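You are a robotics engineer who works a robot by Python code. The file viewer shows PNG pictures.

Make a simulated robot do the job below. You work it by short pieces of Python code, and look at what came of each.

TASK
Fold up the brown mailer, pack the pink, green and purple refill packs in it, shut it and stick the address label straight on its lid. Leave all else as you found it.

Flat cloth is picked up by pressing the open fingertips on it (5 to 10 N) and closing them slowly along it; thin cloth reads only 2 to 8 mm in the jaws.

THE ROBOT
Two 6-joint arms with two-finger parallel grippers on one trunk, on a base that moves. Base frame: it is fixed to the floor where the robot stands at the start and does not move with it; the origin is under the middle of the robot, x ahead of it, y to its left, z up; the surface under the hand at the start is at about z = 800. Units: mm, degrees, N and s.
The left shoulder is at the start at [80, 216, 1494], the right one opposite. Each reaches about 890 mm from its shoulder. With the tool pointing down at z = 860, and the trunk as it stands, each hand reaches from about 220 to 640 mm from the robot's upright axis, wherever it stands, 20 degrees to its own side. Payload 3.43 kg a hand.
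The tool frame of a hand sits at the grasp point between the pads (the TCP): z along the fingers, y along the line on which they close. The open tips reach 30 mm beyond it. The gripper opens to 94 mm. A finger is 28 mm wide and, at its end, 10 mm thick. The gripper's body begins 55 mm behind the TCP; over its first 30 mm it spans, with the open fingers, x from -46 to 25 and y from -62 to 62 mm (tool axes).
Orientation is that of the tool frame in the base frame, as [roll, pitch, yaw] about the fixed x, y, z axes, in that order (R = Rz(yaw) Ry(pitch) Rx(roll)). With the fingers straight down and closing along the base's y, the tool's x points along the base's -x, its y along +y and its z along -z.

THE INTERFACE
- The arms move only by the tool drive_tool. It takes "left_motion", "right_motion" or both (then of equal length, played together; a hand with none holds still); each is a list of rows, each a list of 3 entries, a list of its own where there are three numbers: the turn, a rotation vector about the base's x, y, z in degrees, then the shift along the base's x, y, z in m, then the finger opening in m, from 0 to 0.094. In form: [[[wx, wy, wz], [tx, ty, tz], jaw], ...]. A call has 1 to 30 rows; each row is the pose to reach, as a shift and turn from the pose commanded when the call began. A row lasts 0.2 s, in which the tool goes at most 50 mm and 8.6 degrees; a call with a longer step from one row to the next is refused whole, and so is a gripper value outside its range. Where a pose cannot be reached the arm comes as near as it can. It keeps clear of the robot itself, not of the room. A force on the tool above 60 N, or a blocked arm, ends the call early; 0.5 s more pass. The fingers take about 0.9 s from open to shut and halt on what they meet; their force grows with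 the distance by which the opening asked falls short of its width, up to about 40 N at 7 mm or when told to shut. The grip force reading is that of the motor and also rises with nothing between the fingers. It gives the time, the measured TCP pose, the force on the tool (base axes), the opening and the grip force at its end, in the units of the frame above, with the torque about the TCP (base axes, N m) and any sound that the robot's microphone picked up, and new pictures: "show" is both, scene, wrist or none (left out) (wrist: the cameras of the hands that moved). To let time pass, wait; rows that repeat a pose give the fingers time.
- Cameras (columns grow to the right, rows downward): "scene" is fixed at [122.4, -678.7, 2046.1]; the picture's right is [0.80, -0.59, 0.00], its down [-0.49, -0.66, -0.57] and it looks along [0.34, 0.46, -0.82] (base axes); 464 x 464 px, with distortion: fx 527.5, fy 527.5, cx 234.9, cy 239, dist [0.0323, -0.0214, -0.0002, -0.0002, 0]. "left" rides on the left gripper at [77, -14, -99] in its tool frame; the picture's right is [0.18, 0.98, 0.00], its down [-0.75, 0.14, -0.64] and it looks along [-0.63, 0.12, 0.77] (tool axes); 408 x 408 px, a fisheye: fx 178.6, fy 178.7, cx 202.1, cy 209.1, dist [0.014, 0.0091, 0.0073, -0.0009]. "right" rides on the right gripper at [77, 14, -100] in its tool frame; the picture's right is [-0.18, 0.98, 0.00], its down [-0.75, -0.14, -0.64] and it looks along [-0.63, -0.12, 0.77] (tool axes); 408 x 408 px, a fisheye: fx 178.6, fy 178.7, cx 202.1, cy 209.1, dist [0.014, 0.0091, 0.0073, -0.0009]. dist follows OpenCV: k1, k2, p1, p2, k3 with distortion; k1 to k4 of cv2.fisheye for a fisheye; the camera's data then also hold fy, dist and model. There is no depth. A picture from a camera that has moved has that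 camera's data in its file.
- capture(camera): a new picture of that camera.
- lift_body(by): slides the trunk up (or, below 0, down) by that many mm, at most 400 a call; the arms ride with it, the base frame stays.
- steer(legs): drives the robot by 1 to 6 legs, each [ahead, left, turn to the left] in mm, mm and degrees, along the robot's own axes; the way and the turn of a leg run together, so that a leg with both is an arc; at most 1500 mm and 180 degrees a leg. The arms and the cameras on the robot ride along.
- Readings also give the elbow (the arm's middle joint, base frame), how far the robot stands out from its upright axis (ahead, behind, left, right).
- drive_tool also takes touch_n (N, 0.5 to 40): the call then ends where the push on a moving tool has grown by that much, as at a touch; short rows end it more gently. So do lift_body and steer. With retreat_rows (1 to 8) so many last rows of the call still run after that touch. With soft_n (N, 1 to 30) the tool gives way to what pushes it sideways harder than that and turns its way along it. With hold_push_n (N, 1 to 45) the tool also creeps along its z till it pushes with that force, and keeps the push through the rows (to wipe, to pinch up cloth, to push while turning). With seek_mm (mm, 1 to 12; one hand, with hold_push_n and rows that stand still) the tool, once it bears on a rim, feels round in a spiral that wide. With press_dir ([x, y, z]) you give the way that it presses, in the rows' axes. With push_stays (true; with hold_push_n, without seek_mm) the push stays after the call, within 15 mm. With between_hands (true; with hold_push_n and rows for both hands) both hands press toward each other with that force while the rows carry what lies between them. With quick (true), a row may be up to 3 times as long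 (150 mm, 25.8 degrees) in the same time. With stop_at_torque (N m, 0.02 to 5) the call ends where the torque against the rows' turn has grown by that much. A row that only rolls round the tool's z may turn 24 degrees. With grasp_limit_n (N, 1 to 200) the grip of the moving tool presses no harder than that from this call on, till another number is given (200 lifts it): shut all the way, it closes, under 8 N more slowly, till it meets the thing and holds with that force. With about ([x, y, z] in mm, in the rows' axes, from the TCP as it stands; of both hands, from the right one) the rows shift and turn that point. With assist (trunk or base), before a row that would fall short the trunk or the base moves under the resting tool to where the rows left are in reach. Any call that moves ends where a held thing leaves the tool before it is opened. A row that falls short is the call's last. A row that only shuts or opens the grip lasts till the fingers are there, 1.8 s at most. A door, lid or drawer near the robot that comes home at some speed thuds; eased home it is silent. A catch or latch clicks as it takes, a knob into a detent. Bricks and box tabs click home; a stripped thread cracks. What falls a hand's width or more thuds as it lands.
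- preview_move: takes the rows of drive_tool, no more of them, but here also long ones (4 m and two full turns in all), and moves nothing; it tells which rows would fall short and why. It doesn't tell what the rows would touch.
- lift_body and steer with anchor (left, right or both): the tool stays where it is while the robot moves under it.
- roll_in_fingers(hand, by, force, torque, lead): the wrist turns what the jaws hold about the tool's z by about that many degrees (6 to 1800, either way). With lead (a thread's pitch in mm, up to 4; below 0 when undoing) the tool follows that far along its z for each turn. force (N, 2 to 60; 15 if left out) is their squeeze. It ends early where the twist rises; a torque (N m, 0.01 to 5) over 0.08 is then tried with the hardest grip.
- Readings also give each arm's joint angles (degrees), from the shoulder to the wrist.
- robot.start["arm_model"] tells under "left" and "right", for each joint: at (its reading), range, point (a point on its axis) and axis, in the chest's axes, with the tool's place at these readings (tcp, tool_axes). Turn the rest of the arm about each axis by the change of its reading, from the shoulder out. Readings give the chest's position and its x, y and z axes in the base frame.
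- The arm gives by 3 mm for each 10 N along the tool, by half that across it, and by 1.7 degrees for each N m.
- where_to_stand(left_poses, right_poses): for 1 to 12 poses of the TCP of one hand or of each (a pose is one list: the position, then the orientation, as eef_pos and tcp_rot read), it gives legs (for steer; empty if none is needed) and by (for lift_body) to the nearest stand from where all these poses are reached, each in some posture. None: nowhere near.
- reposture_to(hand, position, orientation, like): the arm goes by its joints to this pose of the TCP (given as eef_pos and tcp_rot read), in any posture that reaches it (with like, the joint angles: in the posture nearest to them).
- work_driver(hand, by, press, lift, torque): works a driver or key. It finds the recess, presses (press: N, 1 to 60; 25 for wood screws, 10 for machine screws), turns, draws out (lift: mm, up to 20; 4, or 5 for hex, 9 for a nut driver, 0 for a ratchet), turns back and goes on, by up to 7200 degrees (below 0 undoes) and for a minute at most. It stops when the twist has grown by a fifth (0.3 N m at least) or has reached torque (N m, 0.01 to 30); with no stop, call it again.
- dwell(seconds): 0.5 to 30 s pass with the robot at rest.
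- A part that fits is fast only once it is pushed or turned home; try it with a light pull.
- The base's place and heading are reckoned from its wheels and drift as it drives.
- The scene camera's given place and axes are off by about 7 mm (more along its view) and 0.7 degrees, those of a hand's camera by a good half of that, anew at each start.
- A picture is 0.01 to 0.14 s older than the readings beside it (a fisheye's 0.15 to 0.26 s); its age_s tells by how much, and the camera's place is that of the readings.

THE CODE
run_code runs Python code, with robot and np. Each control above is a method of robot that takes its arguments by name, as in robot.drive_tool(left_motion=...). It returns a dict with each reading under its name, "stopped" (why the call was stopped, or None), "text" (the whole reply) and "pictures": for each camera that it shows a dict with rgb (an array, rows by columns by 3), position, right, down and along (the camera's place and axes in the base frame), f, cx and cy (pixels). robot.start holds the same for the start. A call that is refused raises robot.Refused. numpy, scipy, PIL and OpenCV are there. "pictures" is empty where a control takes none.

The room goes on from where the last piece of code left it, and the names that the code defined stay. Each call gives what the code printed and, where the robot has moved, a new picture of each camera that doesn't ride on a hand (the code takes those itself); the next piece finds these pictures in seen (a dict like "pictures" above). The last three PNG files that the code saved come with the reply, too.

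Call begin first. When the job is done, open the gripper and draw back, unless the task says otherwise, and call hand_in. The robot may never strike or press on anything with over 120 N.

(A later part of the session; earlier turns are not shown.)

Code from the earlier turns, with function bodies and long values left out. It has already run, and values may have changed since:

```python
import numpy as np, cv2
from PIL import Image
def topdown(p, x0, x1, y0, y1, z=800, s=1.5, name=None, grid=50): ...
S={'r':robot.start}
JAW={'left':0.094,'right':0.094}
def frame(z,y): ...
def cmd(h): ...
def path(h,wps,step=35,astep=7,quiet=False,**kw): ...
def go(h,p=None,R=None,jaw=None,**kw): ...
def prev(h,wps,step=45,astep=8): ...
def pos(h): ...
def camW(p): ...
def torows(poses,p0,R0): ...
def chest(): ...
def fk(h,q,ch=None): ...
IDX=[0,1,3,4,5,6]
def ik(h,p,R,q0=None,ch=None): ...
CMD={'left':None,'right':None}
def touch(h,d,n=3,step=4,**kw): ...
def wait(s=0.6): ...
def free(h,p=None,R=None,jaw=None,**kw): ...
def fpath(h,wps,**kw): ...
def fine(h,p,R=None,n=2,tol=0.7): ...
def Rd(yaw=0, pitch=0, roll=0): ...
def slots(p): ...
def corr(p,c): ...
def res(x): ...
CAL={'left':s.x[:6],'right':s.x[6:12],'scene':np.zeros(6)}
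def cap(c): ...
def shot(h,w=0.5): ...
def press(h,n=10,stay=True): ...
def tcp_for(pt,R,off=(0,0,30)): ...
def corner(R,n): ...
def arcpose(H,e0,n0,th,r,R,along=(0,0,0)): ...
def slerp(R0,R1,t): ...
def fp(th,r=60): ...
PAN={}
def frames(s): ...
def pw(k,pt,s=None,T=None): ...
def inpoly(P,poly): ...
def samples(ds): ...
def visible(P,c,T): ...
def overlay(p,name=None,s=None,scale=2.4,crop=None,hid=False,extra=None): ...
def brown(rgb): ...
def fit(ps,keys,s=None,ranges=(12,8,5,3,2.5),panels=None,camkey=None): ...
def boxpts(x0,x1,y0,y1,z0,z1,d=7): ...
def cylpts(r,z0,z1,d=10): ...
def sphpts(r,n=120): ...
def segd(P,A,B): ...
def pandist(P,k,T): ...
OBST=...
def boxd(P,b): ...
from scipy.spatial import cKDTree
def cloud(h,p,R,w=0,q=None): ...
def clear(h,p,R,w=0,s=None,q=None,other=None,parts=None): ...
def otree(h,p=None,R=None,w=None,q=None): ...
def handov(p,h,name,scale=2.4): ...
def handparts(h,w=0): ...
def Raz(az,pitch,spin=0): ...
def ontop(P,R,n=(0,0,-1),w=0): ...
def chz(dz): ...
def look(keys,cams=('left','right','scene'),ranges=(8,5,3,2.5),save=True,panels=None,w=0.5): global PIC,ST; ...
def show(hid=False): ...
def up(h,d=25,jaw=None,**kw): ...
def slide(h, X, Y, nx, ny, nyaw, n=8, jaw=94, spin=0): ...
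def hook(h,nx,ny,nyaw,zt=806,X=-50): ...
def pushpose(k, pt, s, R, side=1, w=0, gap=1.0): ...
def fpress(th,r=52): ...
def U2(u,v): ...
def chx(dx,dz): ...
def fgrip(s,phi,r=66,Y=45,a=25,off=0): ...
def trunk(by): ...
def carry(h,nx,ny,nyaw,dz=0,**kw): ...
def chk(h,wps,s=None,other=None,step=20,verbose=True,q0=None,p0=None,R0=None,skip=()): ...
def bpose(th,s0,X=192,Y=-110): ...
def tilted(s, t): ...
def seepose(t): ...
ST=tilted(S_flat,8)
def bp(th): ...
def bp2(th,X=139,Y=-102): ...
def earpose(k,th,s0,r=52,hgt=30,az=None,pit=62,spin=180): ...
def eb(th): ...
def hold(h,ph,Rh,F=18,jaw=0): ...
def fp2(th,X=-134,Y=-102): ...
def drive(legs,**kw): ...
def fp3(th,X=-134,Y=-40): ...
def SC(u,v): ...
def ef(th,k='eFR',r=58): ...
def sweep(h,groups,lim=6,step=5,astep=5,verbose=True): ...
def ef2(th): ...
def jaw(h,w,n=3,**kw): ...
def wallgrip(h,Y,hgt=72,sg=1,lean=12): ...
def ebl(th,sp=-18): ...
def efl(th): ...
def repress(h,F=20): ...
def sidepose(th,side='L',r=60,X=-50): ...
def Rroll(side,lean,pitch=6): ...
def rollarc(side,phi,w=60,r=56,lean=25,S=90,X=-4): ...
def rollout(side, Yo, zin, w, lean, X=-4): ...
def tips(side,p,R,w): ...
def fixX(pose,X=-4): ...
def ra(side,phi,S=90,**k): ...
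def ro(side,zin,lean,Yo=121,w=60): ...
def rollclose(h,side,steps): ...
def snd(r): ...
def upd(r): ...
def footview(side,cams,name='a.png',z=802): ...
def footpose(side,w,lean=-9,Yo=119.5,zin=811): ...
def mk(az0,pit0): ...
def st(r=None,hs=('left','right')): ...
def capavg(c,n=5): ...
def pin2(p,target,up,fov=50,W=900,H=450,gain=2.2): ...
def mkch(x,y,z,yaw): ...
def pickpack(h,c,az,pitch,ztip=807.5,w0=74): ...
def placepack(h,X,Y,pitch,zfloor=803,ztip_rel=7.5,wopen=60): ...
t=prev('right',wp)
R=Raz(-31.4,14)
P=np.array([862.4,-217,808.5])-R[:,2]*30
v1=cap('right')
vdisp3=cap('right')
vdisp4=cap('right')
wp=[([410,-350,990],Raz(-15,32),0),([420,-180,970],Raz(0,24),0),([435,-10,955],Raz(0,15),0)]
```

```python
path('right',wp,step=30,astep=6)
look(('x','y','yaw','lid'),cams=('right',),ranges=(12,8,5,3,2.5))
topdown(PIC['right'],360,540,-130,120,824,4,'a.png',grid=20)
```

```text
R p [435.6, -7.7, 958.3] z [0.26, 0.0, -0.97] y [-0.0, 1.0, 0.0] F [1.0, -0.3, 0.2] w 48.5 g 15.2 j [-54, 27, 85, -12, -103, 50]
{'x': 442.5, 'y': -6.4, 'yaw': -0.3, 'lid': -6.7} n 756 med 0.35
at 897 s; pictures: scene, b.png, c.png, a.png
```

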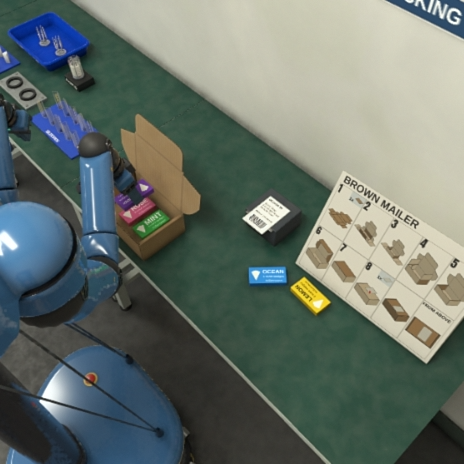

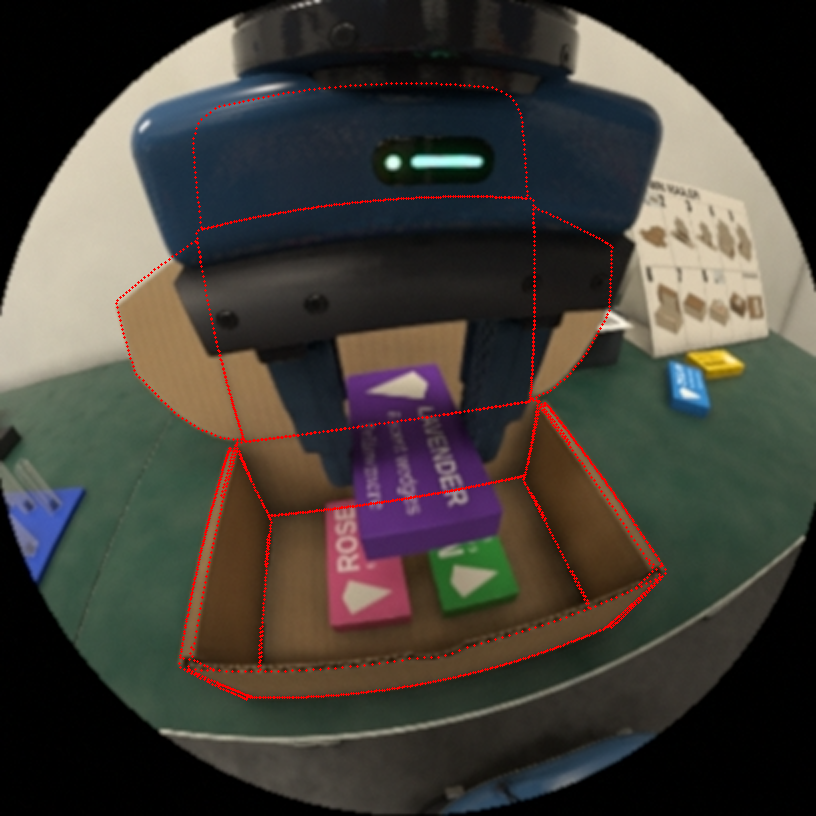

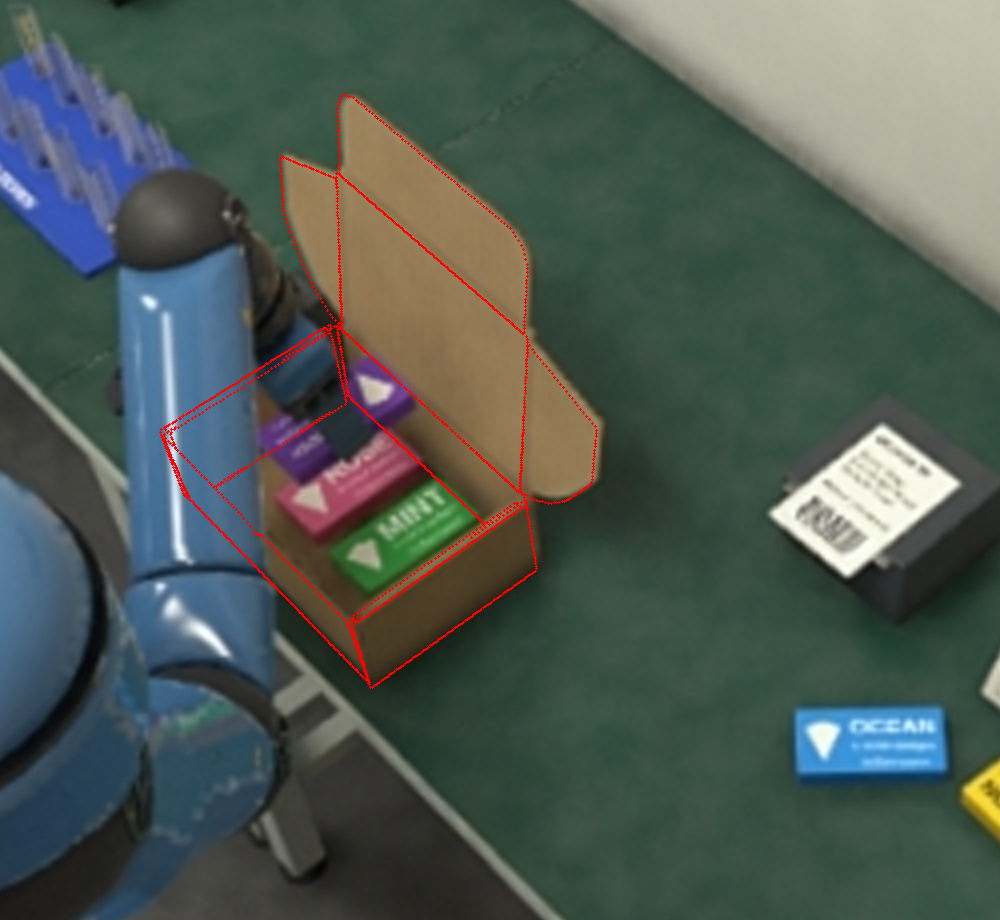

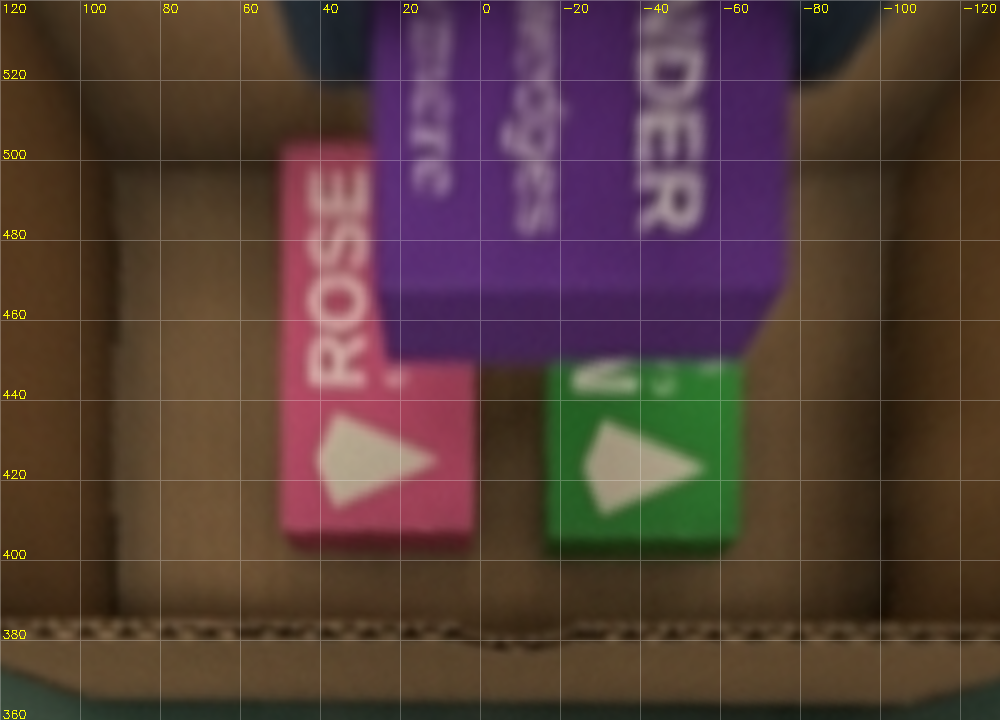

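```python
if placepack('right',13,-1,14,zfloor=823,ztip_rel=8):
    r=jaw('right',64,4); st(hs=('right',))
    up('right',95,touch_n=6)
look(('x','y','yaw','lid'),cams=('right',))
```

```text
{'body': ('lid', 49), 'cam': ('F', 49), 'fing': ('base', 27)}
R p [447.0, -7.5, 953.2] z [0.24, 0.0, -0.97] y [0.01, 1.0, 0.0] F [0.2, -0.6, -0.4] w 48.5 g 14.8 j [-53, 29, 82, -11, -102, 49]
R p [446.0, -5.8, 868.9] z [0.25, -0.0, -0.97] y [0.01, 1.0, -0.0] F [0.4, -0.3, 0.8] w 48.5 g 14.4 j [-53, 27, 69, -11, -88, 52]
R p [446.6, -6.8, 857.8] z [0.24, -0.0, -0.97] y [0.01, 1.0, -0.0] F [0.3, -0.0, 0.3] w 48.5 g 15.1 j [-53, 27, 68, -11, -86, 52]
  NOTE: stopped in row 10 (right hand): the force on the tool changed by as much as was asked; the commanded pose now lies on the row's line, as far along as the tool got
dz -2.3
R p [446.8, -6.5, 858.2] z [0.24, -0.0, -0.97] y [0.01, 1.0, -0.0] F [0.1, 0.1, 0.2] w 63.8 g 0.1 j [-53, 27, 68, -11, -86, 52]
R p [445.5, -6.2, 952.6] z [0.24, -0.0, -0.97] y [0.01, 1.0, 0.0] F [-0.0, -0.1, -0.8] w 63.8 g 0.1 j [-53, 29, 82, -11, -102, 49]
{'x': 443.9, 'y': -5.8, 'yaw': -0.3, 'lid': -6.7} n 791 med 0.33
at 911 s; pictures: scene, a.png, b.png, c.png
```

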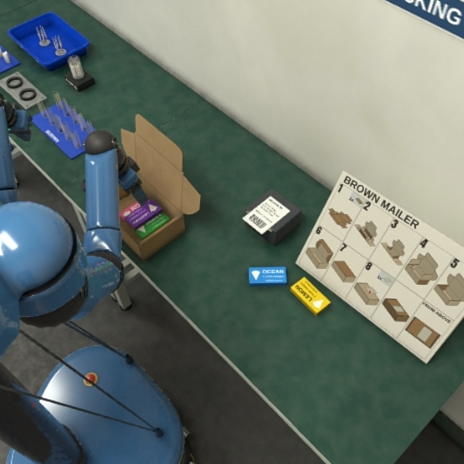

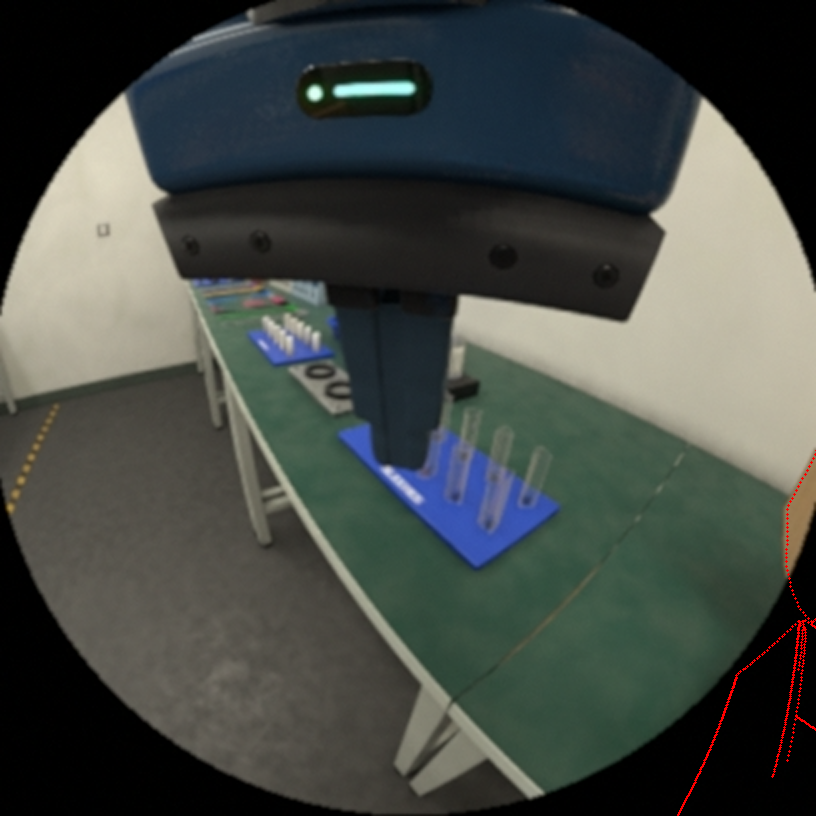

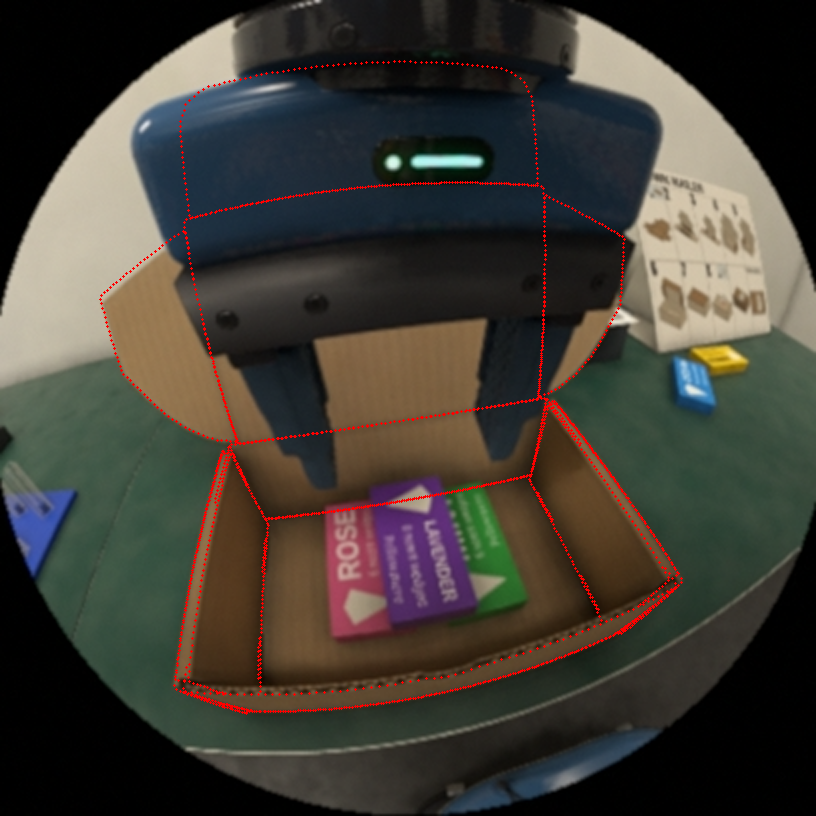

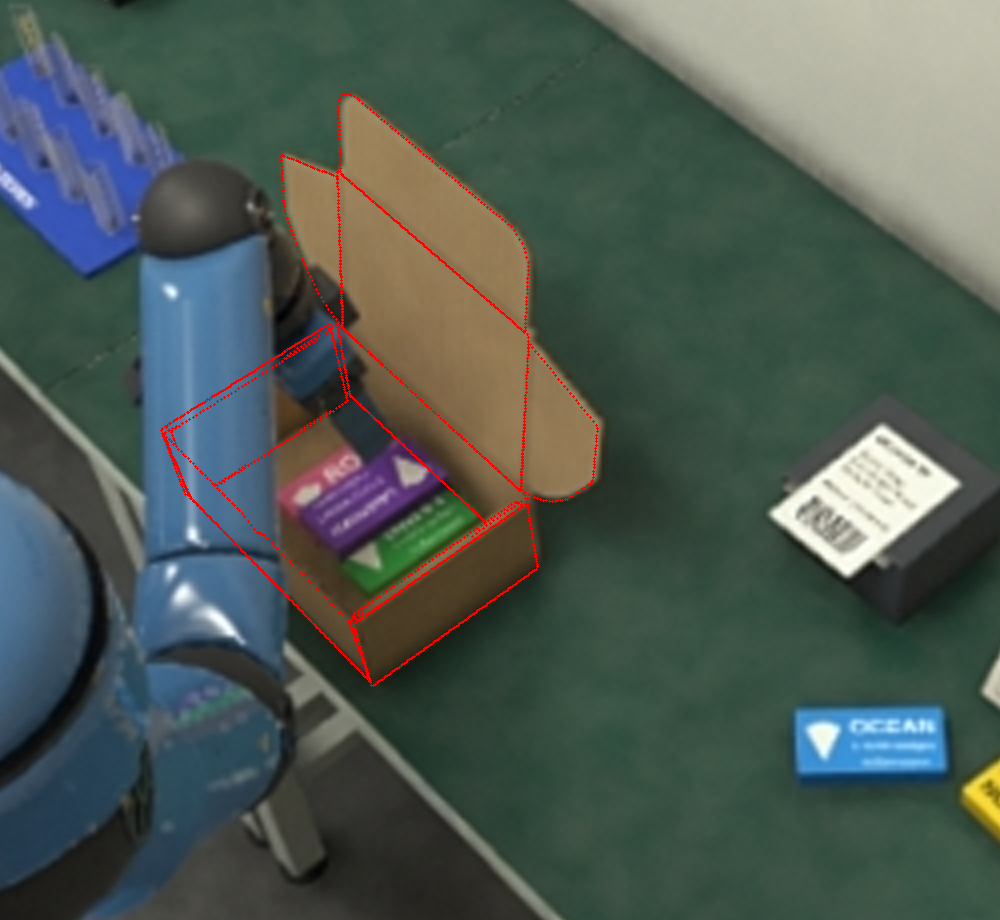

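```python
def gripp(panel,tip,d,s,sgn=1,dn=0):
    T=frames(s)[panel]; z=T[:3,0]*d[0]+T[:3,1]*d[1]; z/=np.linalg.norm(z); n=T[:3,2]
    R=frame(z,n*sgn); return pw(panel,tip,s)-30*z+dn*n,R
def S_(s=None,**k): o=dict(s or ST); o.update(k); return o
def ev(h,seq,ch=None,q0=None,w=4,others=None,every=1,skip=()):
    q=np.array(q0 if q0 is not None else S['r'][h+'_joint angles'],float); out=[]
    for i,(lab,s,p,R) in enumerate(seq):
        q,e=ik(h,p,R,q,ch); T=frames(s); cl={k:v@R.T+p for k,v in handparts(h,w).items()}
        J=fk(h,q,ch)[2]; sp=sphpts(45,40); cl['arm']=np.vstack([sp+J[3]+(J[5]-J[3])*t for t in np.linspace(0,1,9)])
        res={}
        for k,P in cl.items():
            d={n:pandist(P,n,T).min() for n in PAN if not(k=='fing' and n in skip)}; d.update({n:boxd(P,b).min() for n,b in OBST.items()})
            if others is not None: d['hand']=others[i].query(P)[0].min()
            n=min(d,key=d.get); res[k]=(n,round(float(d[n])))
        out.append(cKDTree(np.vstack(list(cl.values()))))
        if i%every==0 or i==len(seq)-1: print(h[0],lab,np.round(p).astype(int).tolist(),np.round(q[IDX]).astype(int).tolist(),'e',round(e,1),res)
    return out
from scipy.spatial import cKDTree
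def wingp(side,a,s=None,beta=35,tip=(238,142)):
    sg=1 if side=='L' else -1; s=S_(s,**{'W'+side:a}); b=np.radians(beta)
    for sgn in (1,-1):
        p,R=gripp('W'+side,(tip[0],sg*tip[1]),(-np.cos(b),-sg*np.sin(b)),s,sgn)
        if R[2,0]<0: return s,p,R
ch=mkch(-80,-5,1495,0)
A=[0,30,60,90,100,125]
tl=ev('left',[(a,)+wingp('L',a) for a in [0,30,60,90,100,80]],ch,[0,20,0,90,0,-100,0],skip=('WL',))
tr=ev('right',[(a,)+wingp('R',a) for a in A],ch,[0,20,0,90,0,-100,0],others=tl,skip=('WR',))
```

```text
l 0 [543, 153, 988] [6, 43, 36, 34, -92, -96] e 0.0 {'body': ('WL', 44), 'cam': ('WL', 92), 'fing': ('lid', 26), 'arm': ('T', 148)}
l 30 [516, 146, 993] [4, 22, 74, 30, -89, -60] e 0.0 {'body': ('WL', 44), 'cam': ('WL', 92), 'fing': ('lid', 26), 'arm': ('T', 150)}
l 60 [496, 126, 996] [-3, 12, 91, 16, -81, -25] e 0.0 {'body': ('WL', 44), 'cam': ('WL', 92), 'fing': ('lid', 26), 'arm': ('T', 145)}
l 90 [489, 99, 998] [-15, 10, 93, -6, -80, 15] e 0.0 {'body': ('WL', 44), 'cam': ('WL', 92), 'fing': ('lid', 26), 'arm': ('T', 139)}
l 100 [490, 90, 998] [-19, 12, 91, -13, -82, 28] e 0.0 {'body': ('WL', 44), 'cam': ('WL', 92), 'fing': ('lid', 23), 'arm': ('T', 136)}
l 80 [490, 108, 998] [-11, 10, 94, 1, -79, 2] e 0.0 {'body': ('WL', 44), 'cam': ('WL', 92), 'fing': ('lid', 26), 'arm': ('T', 141)}
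r 0 [541, -165, 988] [6, 42, 37, 34, -93, -95] e 0.0 {'body': ('WR', 44), 'cam': ('WR', 92), 'fing': ('lid', 26), 'arm': ('card', 145)}
r 30 [514, -158, 993] [5, 22, 74, 30, -90, -60] e 0.0 {'body': ('WR', 44), 'cam': ('WR', 92), 'fing': ('lid', 26), 'arm': ('T', 149)}
r 60 [495, -138, 996] [-3, 11, 91, 16, -81, -24] e 0.0 {'body': ('WR', 44), 'cam': ('WR', 92), 'fing': ('lid', 26), 'arm': ('T', 144)}
r 90 [488, -111, 998] [-15, 10, 94, -7, -80, 15] e 0.0 {'body': ('WR', 44), 'cam': ('WR', 92), 'fing': ('lid', 26), 'arm': ('hand', 124)}
r 100 [489, -102, 998] [-19, 12, 91, -13, -82, 28] e 0.0 {'body': ('hand', 42), 'cam': ('hand', 72), 'fing': ('lid', 23), 'arm': ('hand', 66)}
r 125 [498, -80, 996] [-26, 20, 78, -26, -89, 57] e 0.0 {'body': ('T', 19), 'cam': ('hand', 33), 'fing': ('lid', 14), 'arm': ('hand', 48)}
at 911 s; pictures: none, as the robot has not moved
```

```python
wp=[([420,-200,975],Raz(0,24),30),([430,-430,975],Raz(0,24),30)]
CMD['right']=None; print(prev('right',wp)); path('right',wp,step=35,astep=6)
r=upd(robot.lift_body(by=120)); CMD['left']=CMD['right']=None
drive([[-87,197,0.7]])
sL,pL,RL=wingp('L',0); sR,pR,RR=wingp('R',0)
wl=[([370,330,1080],Raz(0,24),30),([450,270,1060],Raz(-45,30),30),(pL-RL[:,2]*70,RL,34)]
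wr=[([450,-280,1060],Raz(45,30),30),(pR-RR[:,2]*70,RR,34)]
chk('left',wl); print(prev('left',wl)); chk('right',wr); print(prev('right',wr)); print(chest())
```

```text
every row is in reach
R p [430.8, -431.8, 976.6] z [0.4, 0.0, -0.91] y [-0.0, 1.0, -0.0] F [0.0, 0.3, 0.3] w 30.1 g 0.1 j [3, -7, 133, 2, -102, -3]
L p [235.0, 531.1, 1125.1] z [0.3, 0.3, -0.91] y [-0.71, 0.71, -0.0] F [-0.8, 0.0, -0.4] w 0.0 g 28.7 j [55, 2, 130, 4, -106, -8]
R p [347.4, -229.0, 1097.3] z [0.41, 0.0, -0.91] y [-0.01, 1.0, -0.0] F [-0.0, 1.4, -0.6] w 30.1 g 0.0 j [3, -8, 133, 1, -102, -3]
chest [ -85.    0. 1492.] [-97.7, 188.3, 7.2]
left ikerr 0.0 {'body': ('T', 110), 'cam': ('WL', 154), 'fing': ('WL', 33), 'arm': ('T', 206)} qmin [9, -3, 43, 5, -106, -93] qmax [53, 44, 131, 34, -98, -9]
every row is in reach
right ikerr 0.0 {'body': ('T', 110), 'cam': ('card', 119), 'fing': ('WR', 32), 'arm': ('card', 150)} qmin [6, -6, 43, 6, -105, -94] qmax [20, 44, 130, 34, -98, -11]
every row is in reach
(array([-8.49508799e+01,  2.96654858e-01,  1.49240000e+03]), array([[ 9.99979672e-01,  1.77642454e-03, -3.18056769e-04],
       [-1.77642454e-03,  9.99979672e-01,  1.45218452e-03],
       [ 3.00000000e-04, -1.50000000e-03,  1.00000000e+00]]))
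at 919 s; pictures: scene
```

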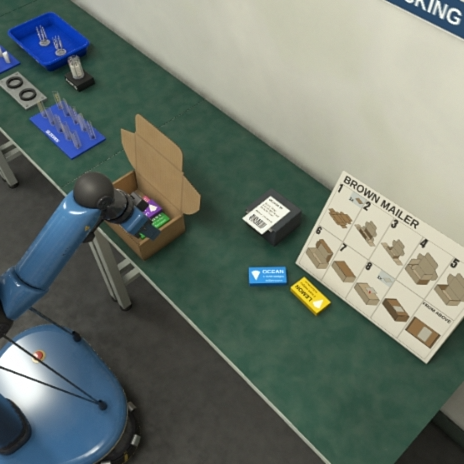

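```python
path('left',wl[:2]); path('right',wr[:1])
look(('x','y','yaw','lid','WL','WR','T'),cams=('left','right'),ranges=(12,8,5,3,2.5))
s2=fit([PIC['scene']],('x','y','yaw'),s=ST,ranges=(5,3,2.5))
print(CAL['scene'])
```

```text
L p [450.3, 267.5, 1060.9] z [0.36, -0.35, -0.87] y [0.71, 0.71, 0.0] F [0.3, -0.1, 0.4] w 29.8 g 0.0 j [18, 10, 104, 27, -98, -56]
R p [448.9, -280.4, 1058.1] z [0.35, 0.36, -0.86] y [-0.71, 0.71, 0.0] F [0.0, 0.0, -0.7] w 30.1 g 0.1 j [19, 10, 104, 27, -99, -56]
{'x': 451.4, 'y': -3.9, 'yaw': -0.6, 'lid': 0.8, 'WL': -1.1, 'WR': -8.8, 'T': -40.1} n 1653 med 0.63
{'x': 447.1, 'y': -6.2, 'yaw': -0.3} n 454 med 0.43
[14.82115969  1.94467792 -0.74354746  0.06782333 -1.36600491 -0.32444555]
at 925 s; pictures: scene, a.png, b.png, c.png
```

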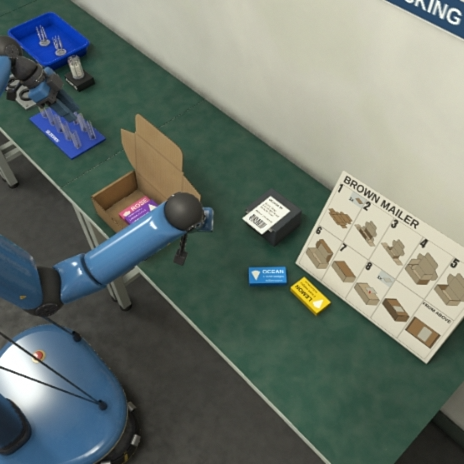

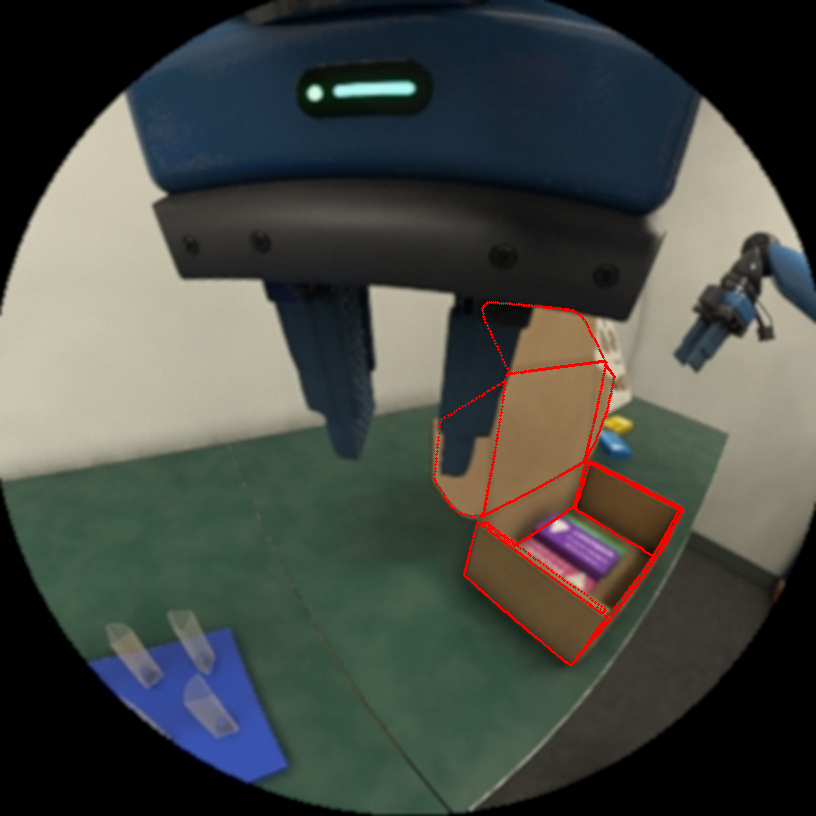

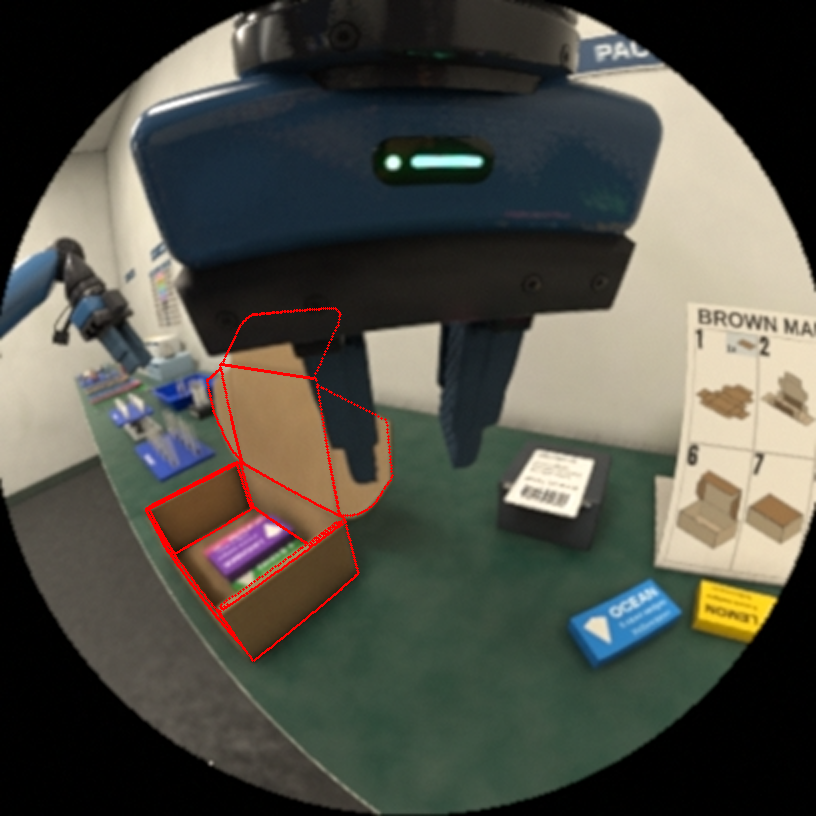

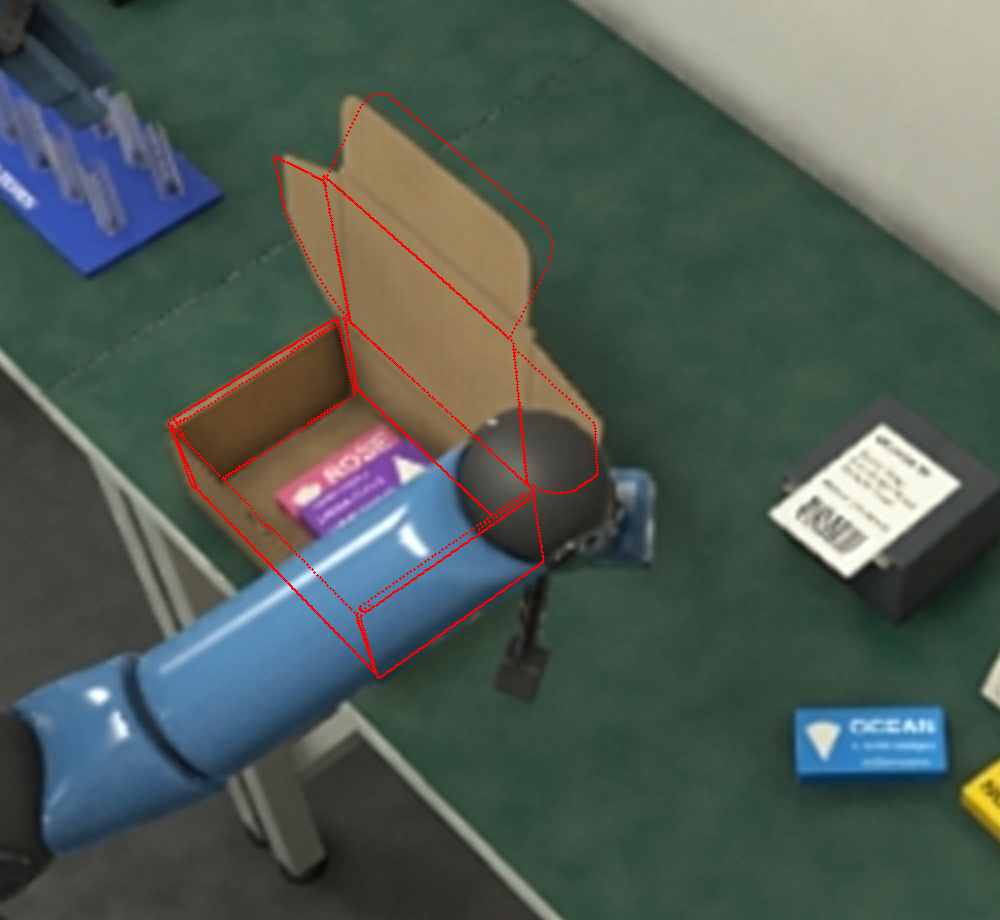

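```python
ST.update(lid=-5.5,T=0,WL=0,WR=-2)
BODY=['base','F','B','SL','SR','rL','rR','IL','IR']
ST=fit([PIC['left'],PIC['right']],('x','y','yaw'),s=ST,ranges=(5,3,2.5),panels=BODY)
s3=fit([PIC['left'],PIC['right']],('x','y','yaw','z','F','B'),s=ST,ranges=(3,2.5),panels=BODY)
s2=fit([PIC['scene']],('x','y','yaw'),s=ST,ranges=(8,5,3,2.5),panels=BODY)
def shiftscene(d):
    p=PIC['scene']; Rc=np.stack([p['right'],p['down'],p['along']],1); CAL['scene']=np.array(CAL['scene'],float); CAL['scene'][:3]+=Rc.T@d; PIC['scene']=cap('scene')
shiftscene(np.array([ST['x']-s2['x'],ST['y']-s2['y'],0]))
ST=fit([PIC[c] for c in PIC],('lid','WL','WR'),s=ST,ranges=(3,2.5))
show()
```

```text
{'x': 451.8, 'y': -3.9, 'yaw': -0.6} n 1203 med 0.67
{'x': 454.6, 'y': -4.9, 'yaw': -0.4, 'z': 798.9, 'F': 86.0, 'B': 91.5} n 1174 med 0.37
{'x': 445.6, 'y': -6.3, 'yaw': -0.9} n 308 med 0.39
{'lid': -6.6, 'WL': 3.0, 'WR': 0.2} n 2051 med 0.5
at 925 s; pictures: a.png, b.png, c.png
```

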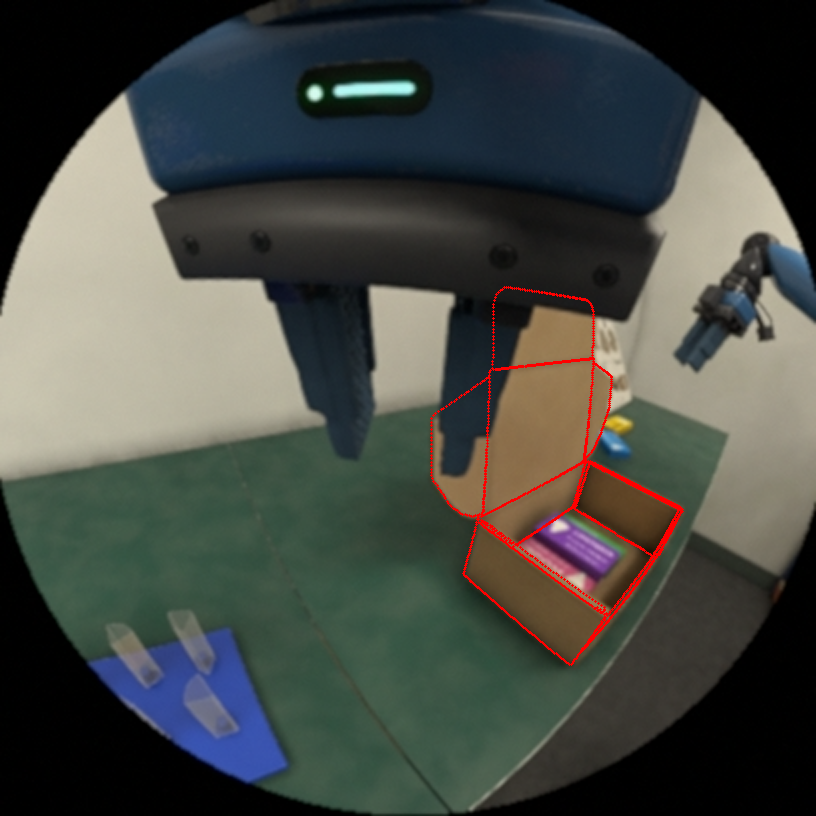

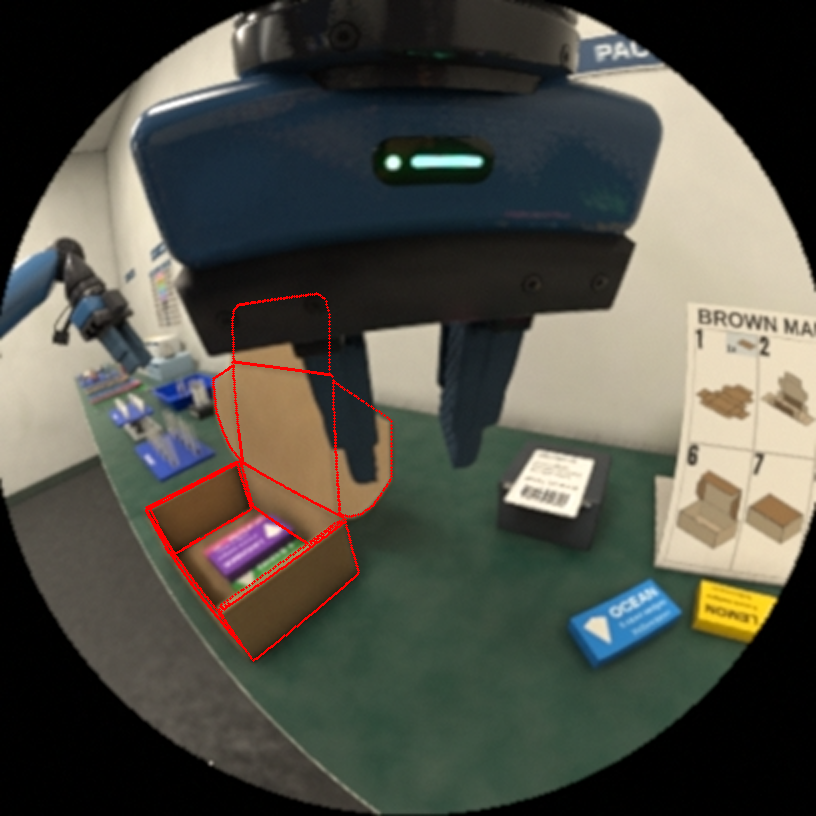

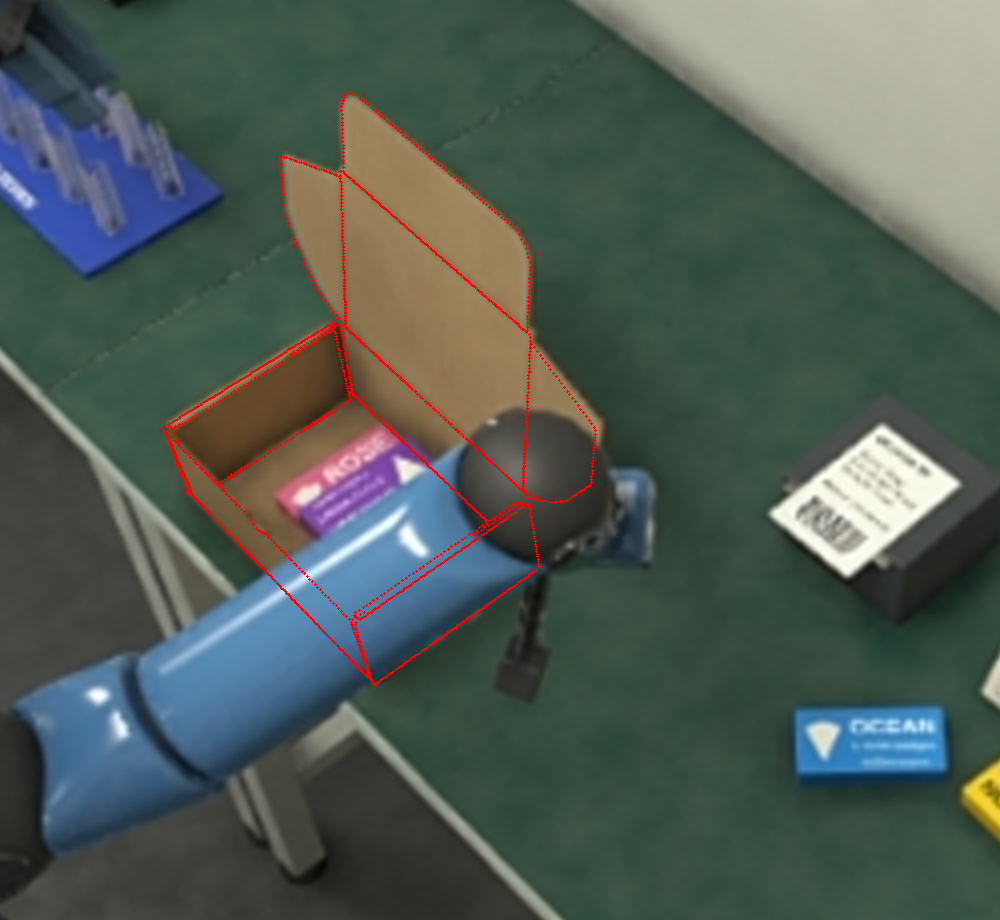

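```python
def path2(PL,PR,quiet=False,**kw):
    # lists of (p,R,jaw mm), equal length, one row each
    for i in range(0,len(PL),30):
        a={}
        for h,P in (('left',PL),('right',PR)):
            ch_=[(np.array(p,float),R,j/1000) for p,R,j in P[i:i+30]]; p0,R0=cmd(h); a[h]=ch_
            kw[h+'_motion']=torows(ch_,p0,R0)
        r=upd(robot.drive_tool(**kw))
        for h in a:
            JAW[h]=a[h][-1][2]; CMD[h]=None if (r['stopped'] or 'short' in r['text']) else (a[h][-1][0],a[h][-1][1])
        if r['stopped']: break
    if not quiet: st(r)
    return r
ST.update(WL=1,WR=0)
sL,pL,RL=wingp('L',0); sR,pR,RR=wingp('R',0)
for h,p,R in (('left',pL,RL),('right',pR,RR)):
    wp=[(p-R[:,2]*65,R,34)]; CMD[h]=None; print(prev(h,wp)); path(h,wp,step=25,astep=5)
look(('x','y','yaw','lid','WL','WR'),ranges=(4,3,2.5))
```

```text
every row is in reach
L p [561.2, 192.4, 1040.0] z [-0.15, -0.57, -0.8] y [0.98, -0.01, -0.18] F [-0.7, -0.1, -0.6] w 33.7 g 0.0 j [9, 47, 37, 33, -99, -96]
every row is in reach
R p [557.3, -201.7, 1040.6] z [-0.13, 0.57, -0.81] y [-0.99, 0.01, 0.17] F [0.0, 0.2, -0.7] w 34.2 g 0.0 j [10, 45, 42, 33, -100, -94]
{'x': 448.9, 'y': -4.6, 'yaw': -1.0, 'lid': -7.4, 'WL': 2.7, 'WR': -1.1} n 2380 med 0.61
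at 931 s; pictures: scene, a.png, b.png, c.png
```

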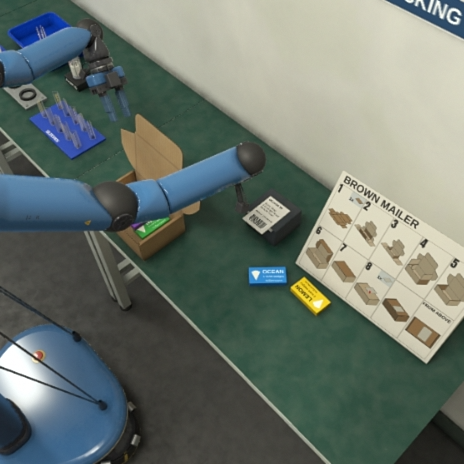

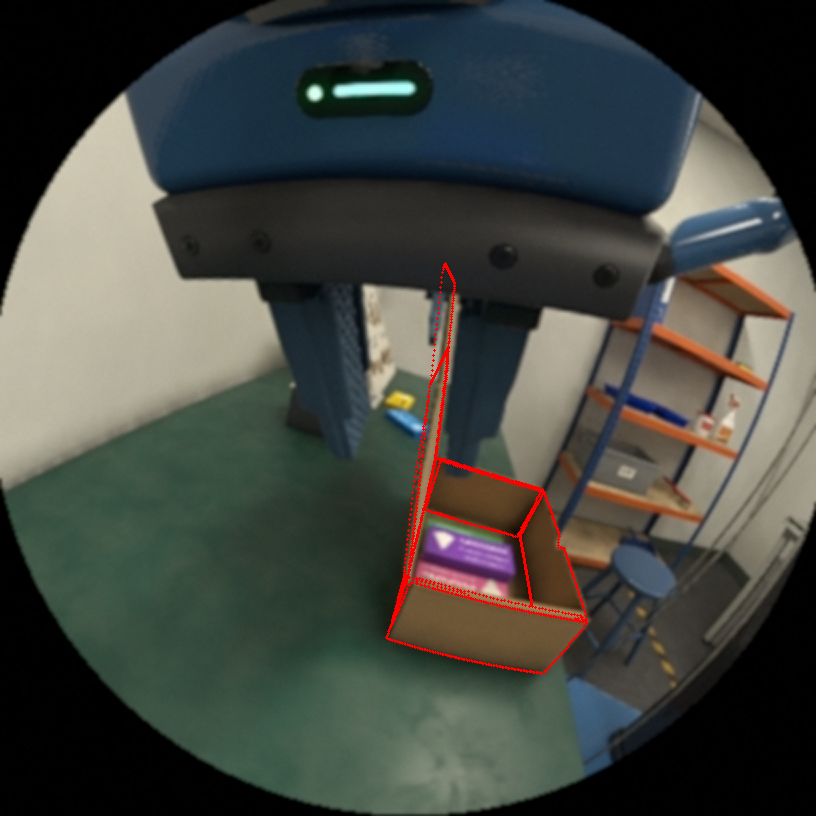

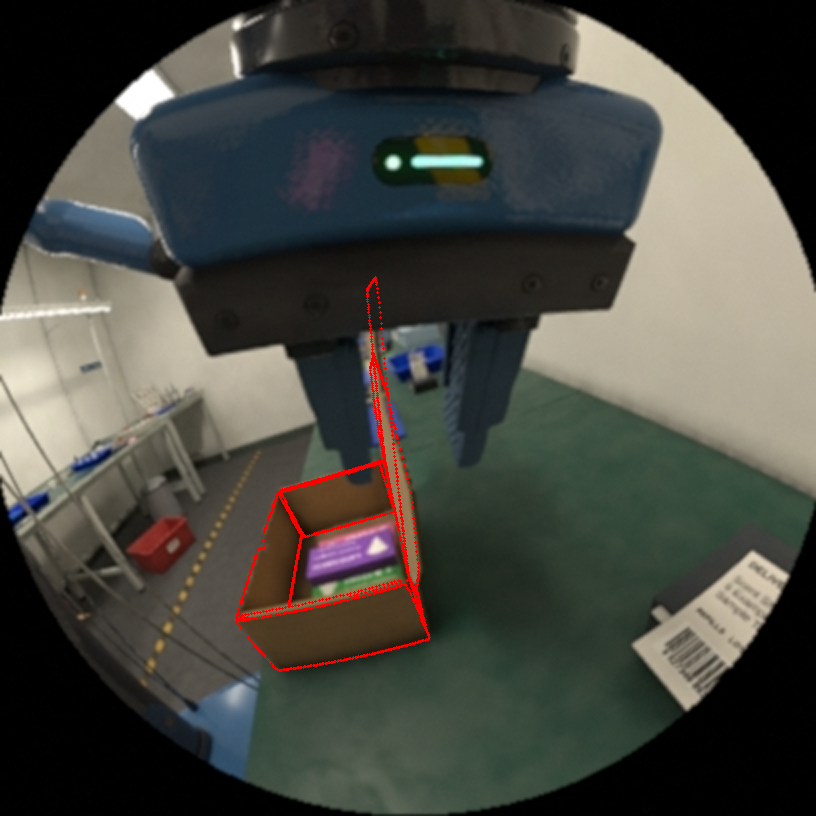

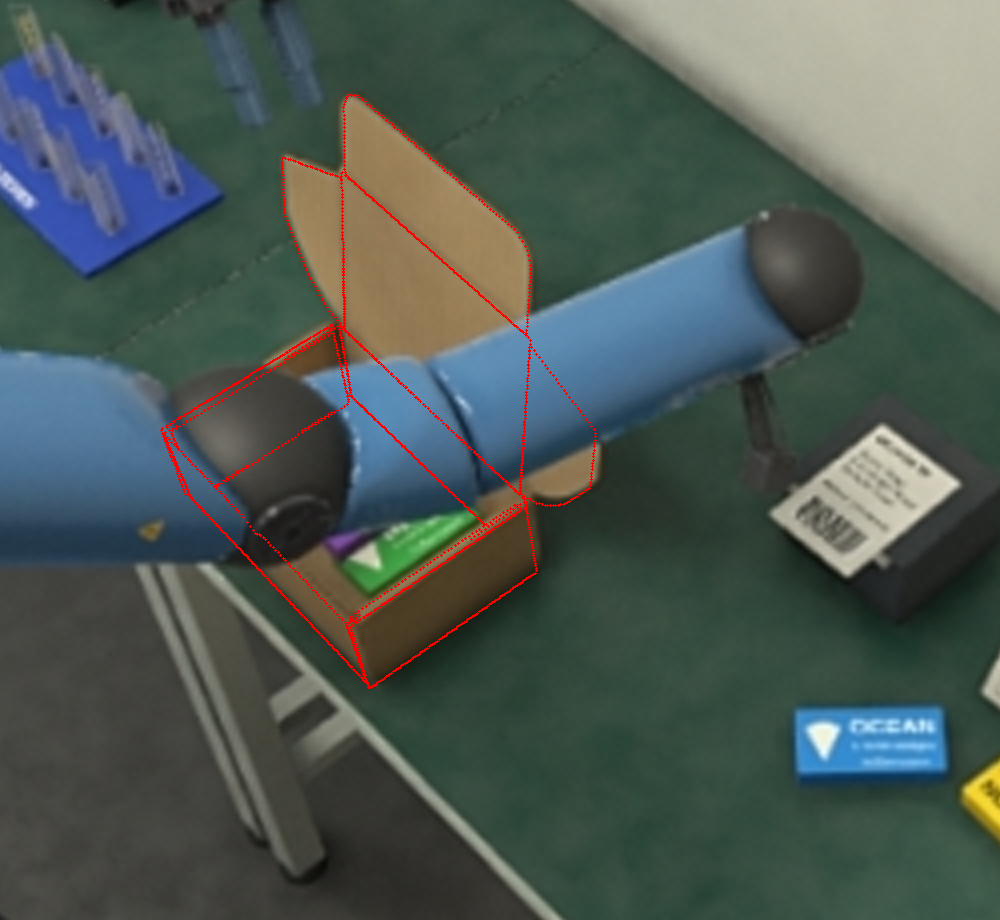

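```python
ST.update(WL=0,WR=0); S2=dict(ST)
def WP(side,a,j,back=0,s=None):
    _,p,R=wingp(side,a,s or S2); return (p-R[:,2]*back,R,j)
r=path2([WP('L',0,30,b) for b in np.linspace(65,0,9)]+[WP('L',0,30)],[WP('R',0,30,b) for b in np.linspace(65,0,9)]+[WP('R',0,30)],touch_n=5)
if not r['stopped']:
    r=path2([WP('L',0,14)]*3+[WP('L',0,0)]*5,[WP('R',0,14)]*3+[WP('R',0,0)]*5,grasp_limit_n=14)
    for a0,a1 in ((0,35),(35,70)):
        if r['stopped']: break
        A=np.linspace(a0,a1,11)[1:]
        r=path2([WP('L',a,0) for a in A],[WP('R',a,0) for a in A],touch_n=10)
        print(r['left_wrist_torque'],r['right_wrist_torque'])
    ST.update(WL=70,WR=70)
look(('x','y','yaw','lid','WL','WR'),ranges=(5,3,2.5))
```

```text
L p [550.5, 152.4, 987.3] z [-0.17, -0.57, -0.8] y [0.98, -0.02, -0.19] F [0.2, 0.2, -1.1] w 30.2 g 0.0 j [6, 51, 20, 34, -87, -100]
R p [545.6, -166.5, 988.0] z [-0.14, 0.57, -0.81] y [-0.98, 0.02, 0.18] F [-0.7, 0.2, -0.6] w 29.9 g 0.0 j [6, 45, 32, 34, -91, -96]
L p [550.9, 152.7, 986.5] z [-0.17, -0.57, -0.8] y [0.98, -0.02, -0.19] F [-1.0, 0.3, 0.9] w 6.6 g 24.0 j [6, 51, 19, 34, -87, -100]
R p [543.9, -166.6, 989.3] z [-0.14, 0.58, -0.8] y [-0.98, 0.02, 0.19] F [-0.1, -0.5, 0.5] w 6.9 g 16.0 j [6, 45, 32, 34, -91, -96]
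L p [521.2, 144.9, 994.1] z [0.16, -0.48, -0.86] y [0.82, 0.55, -0.15] F [0.6, 1.8, 1.8] w 6.6 g 23.3 j [3, 22, 74, 29, -88, -56]
R p [514.7, -157.3, 995.4] z [0.18, 0.47, -0.87] y [-0.8, 0.58, 0.15] F [0.2, -1.5, 1.7] w 6.9 g 16.0 j [4, 21, 76, 28, -88, -54]
[-0.07, -0.04, -0.02] [-0.02, -0.03, 0.13]
L p [500.7, 118.9, 998.6] z [0.37, -0.21, -0.91] y [0.36, 0.93, -0.06] F [-0.1, -0.2, 0.9] w 6.6 g 23.4 j [-7, 12, 91, 9, -80, -13]
R p [494.7, -129.9, 999.0] z [0.38, 0.19, -0.91] y [-0.32, 0.94, 0.06] F [1.3, 0.3, 1.0] w 7.0 g 16.2 j [-7, 12, 92, 8, -80, -11]
[0.0, -0.07, -0.15] [-0.11, 0.06, 0.19]
{'x': 452.2, 'y': -5.0, 'yaw': -0.8, 'lid': -7.3, 'WL': 70.2, 'WR': 70.6} n 2051 med 0.56
at 944 s; pictures: scene, a.png, b.png, c.png
```

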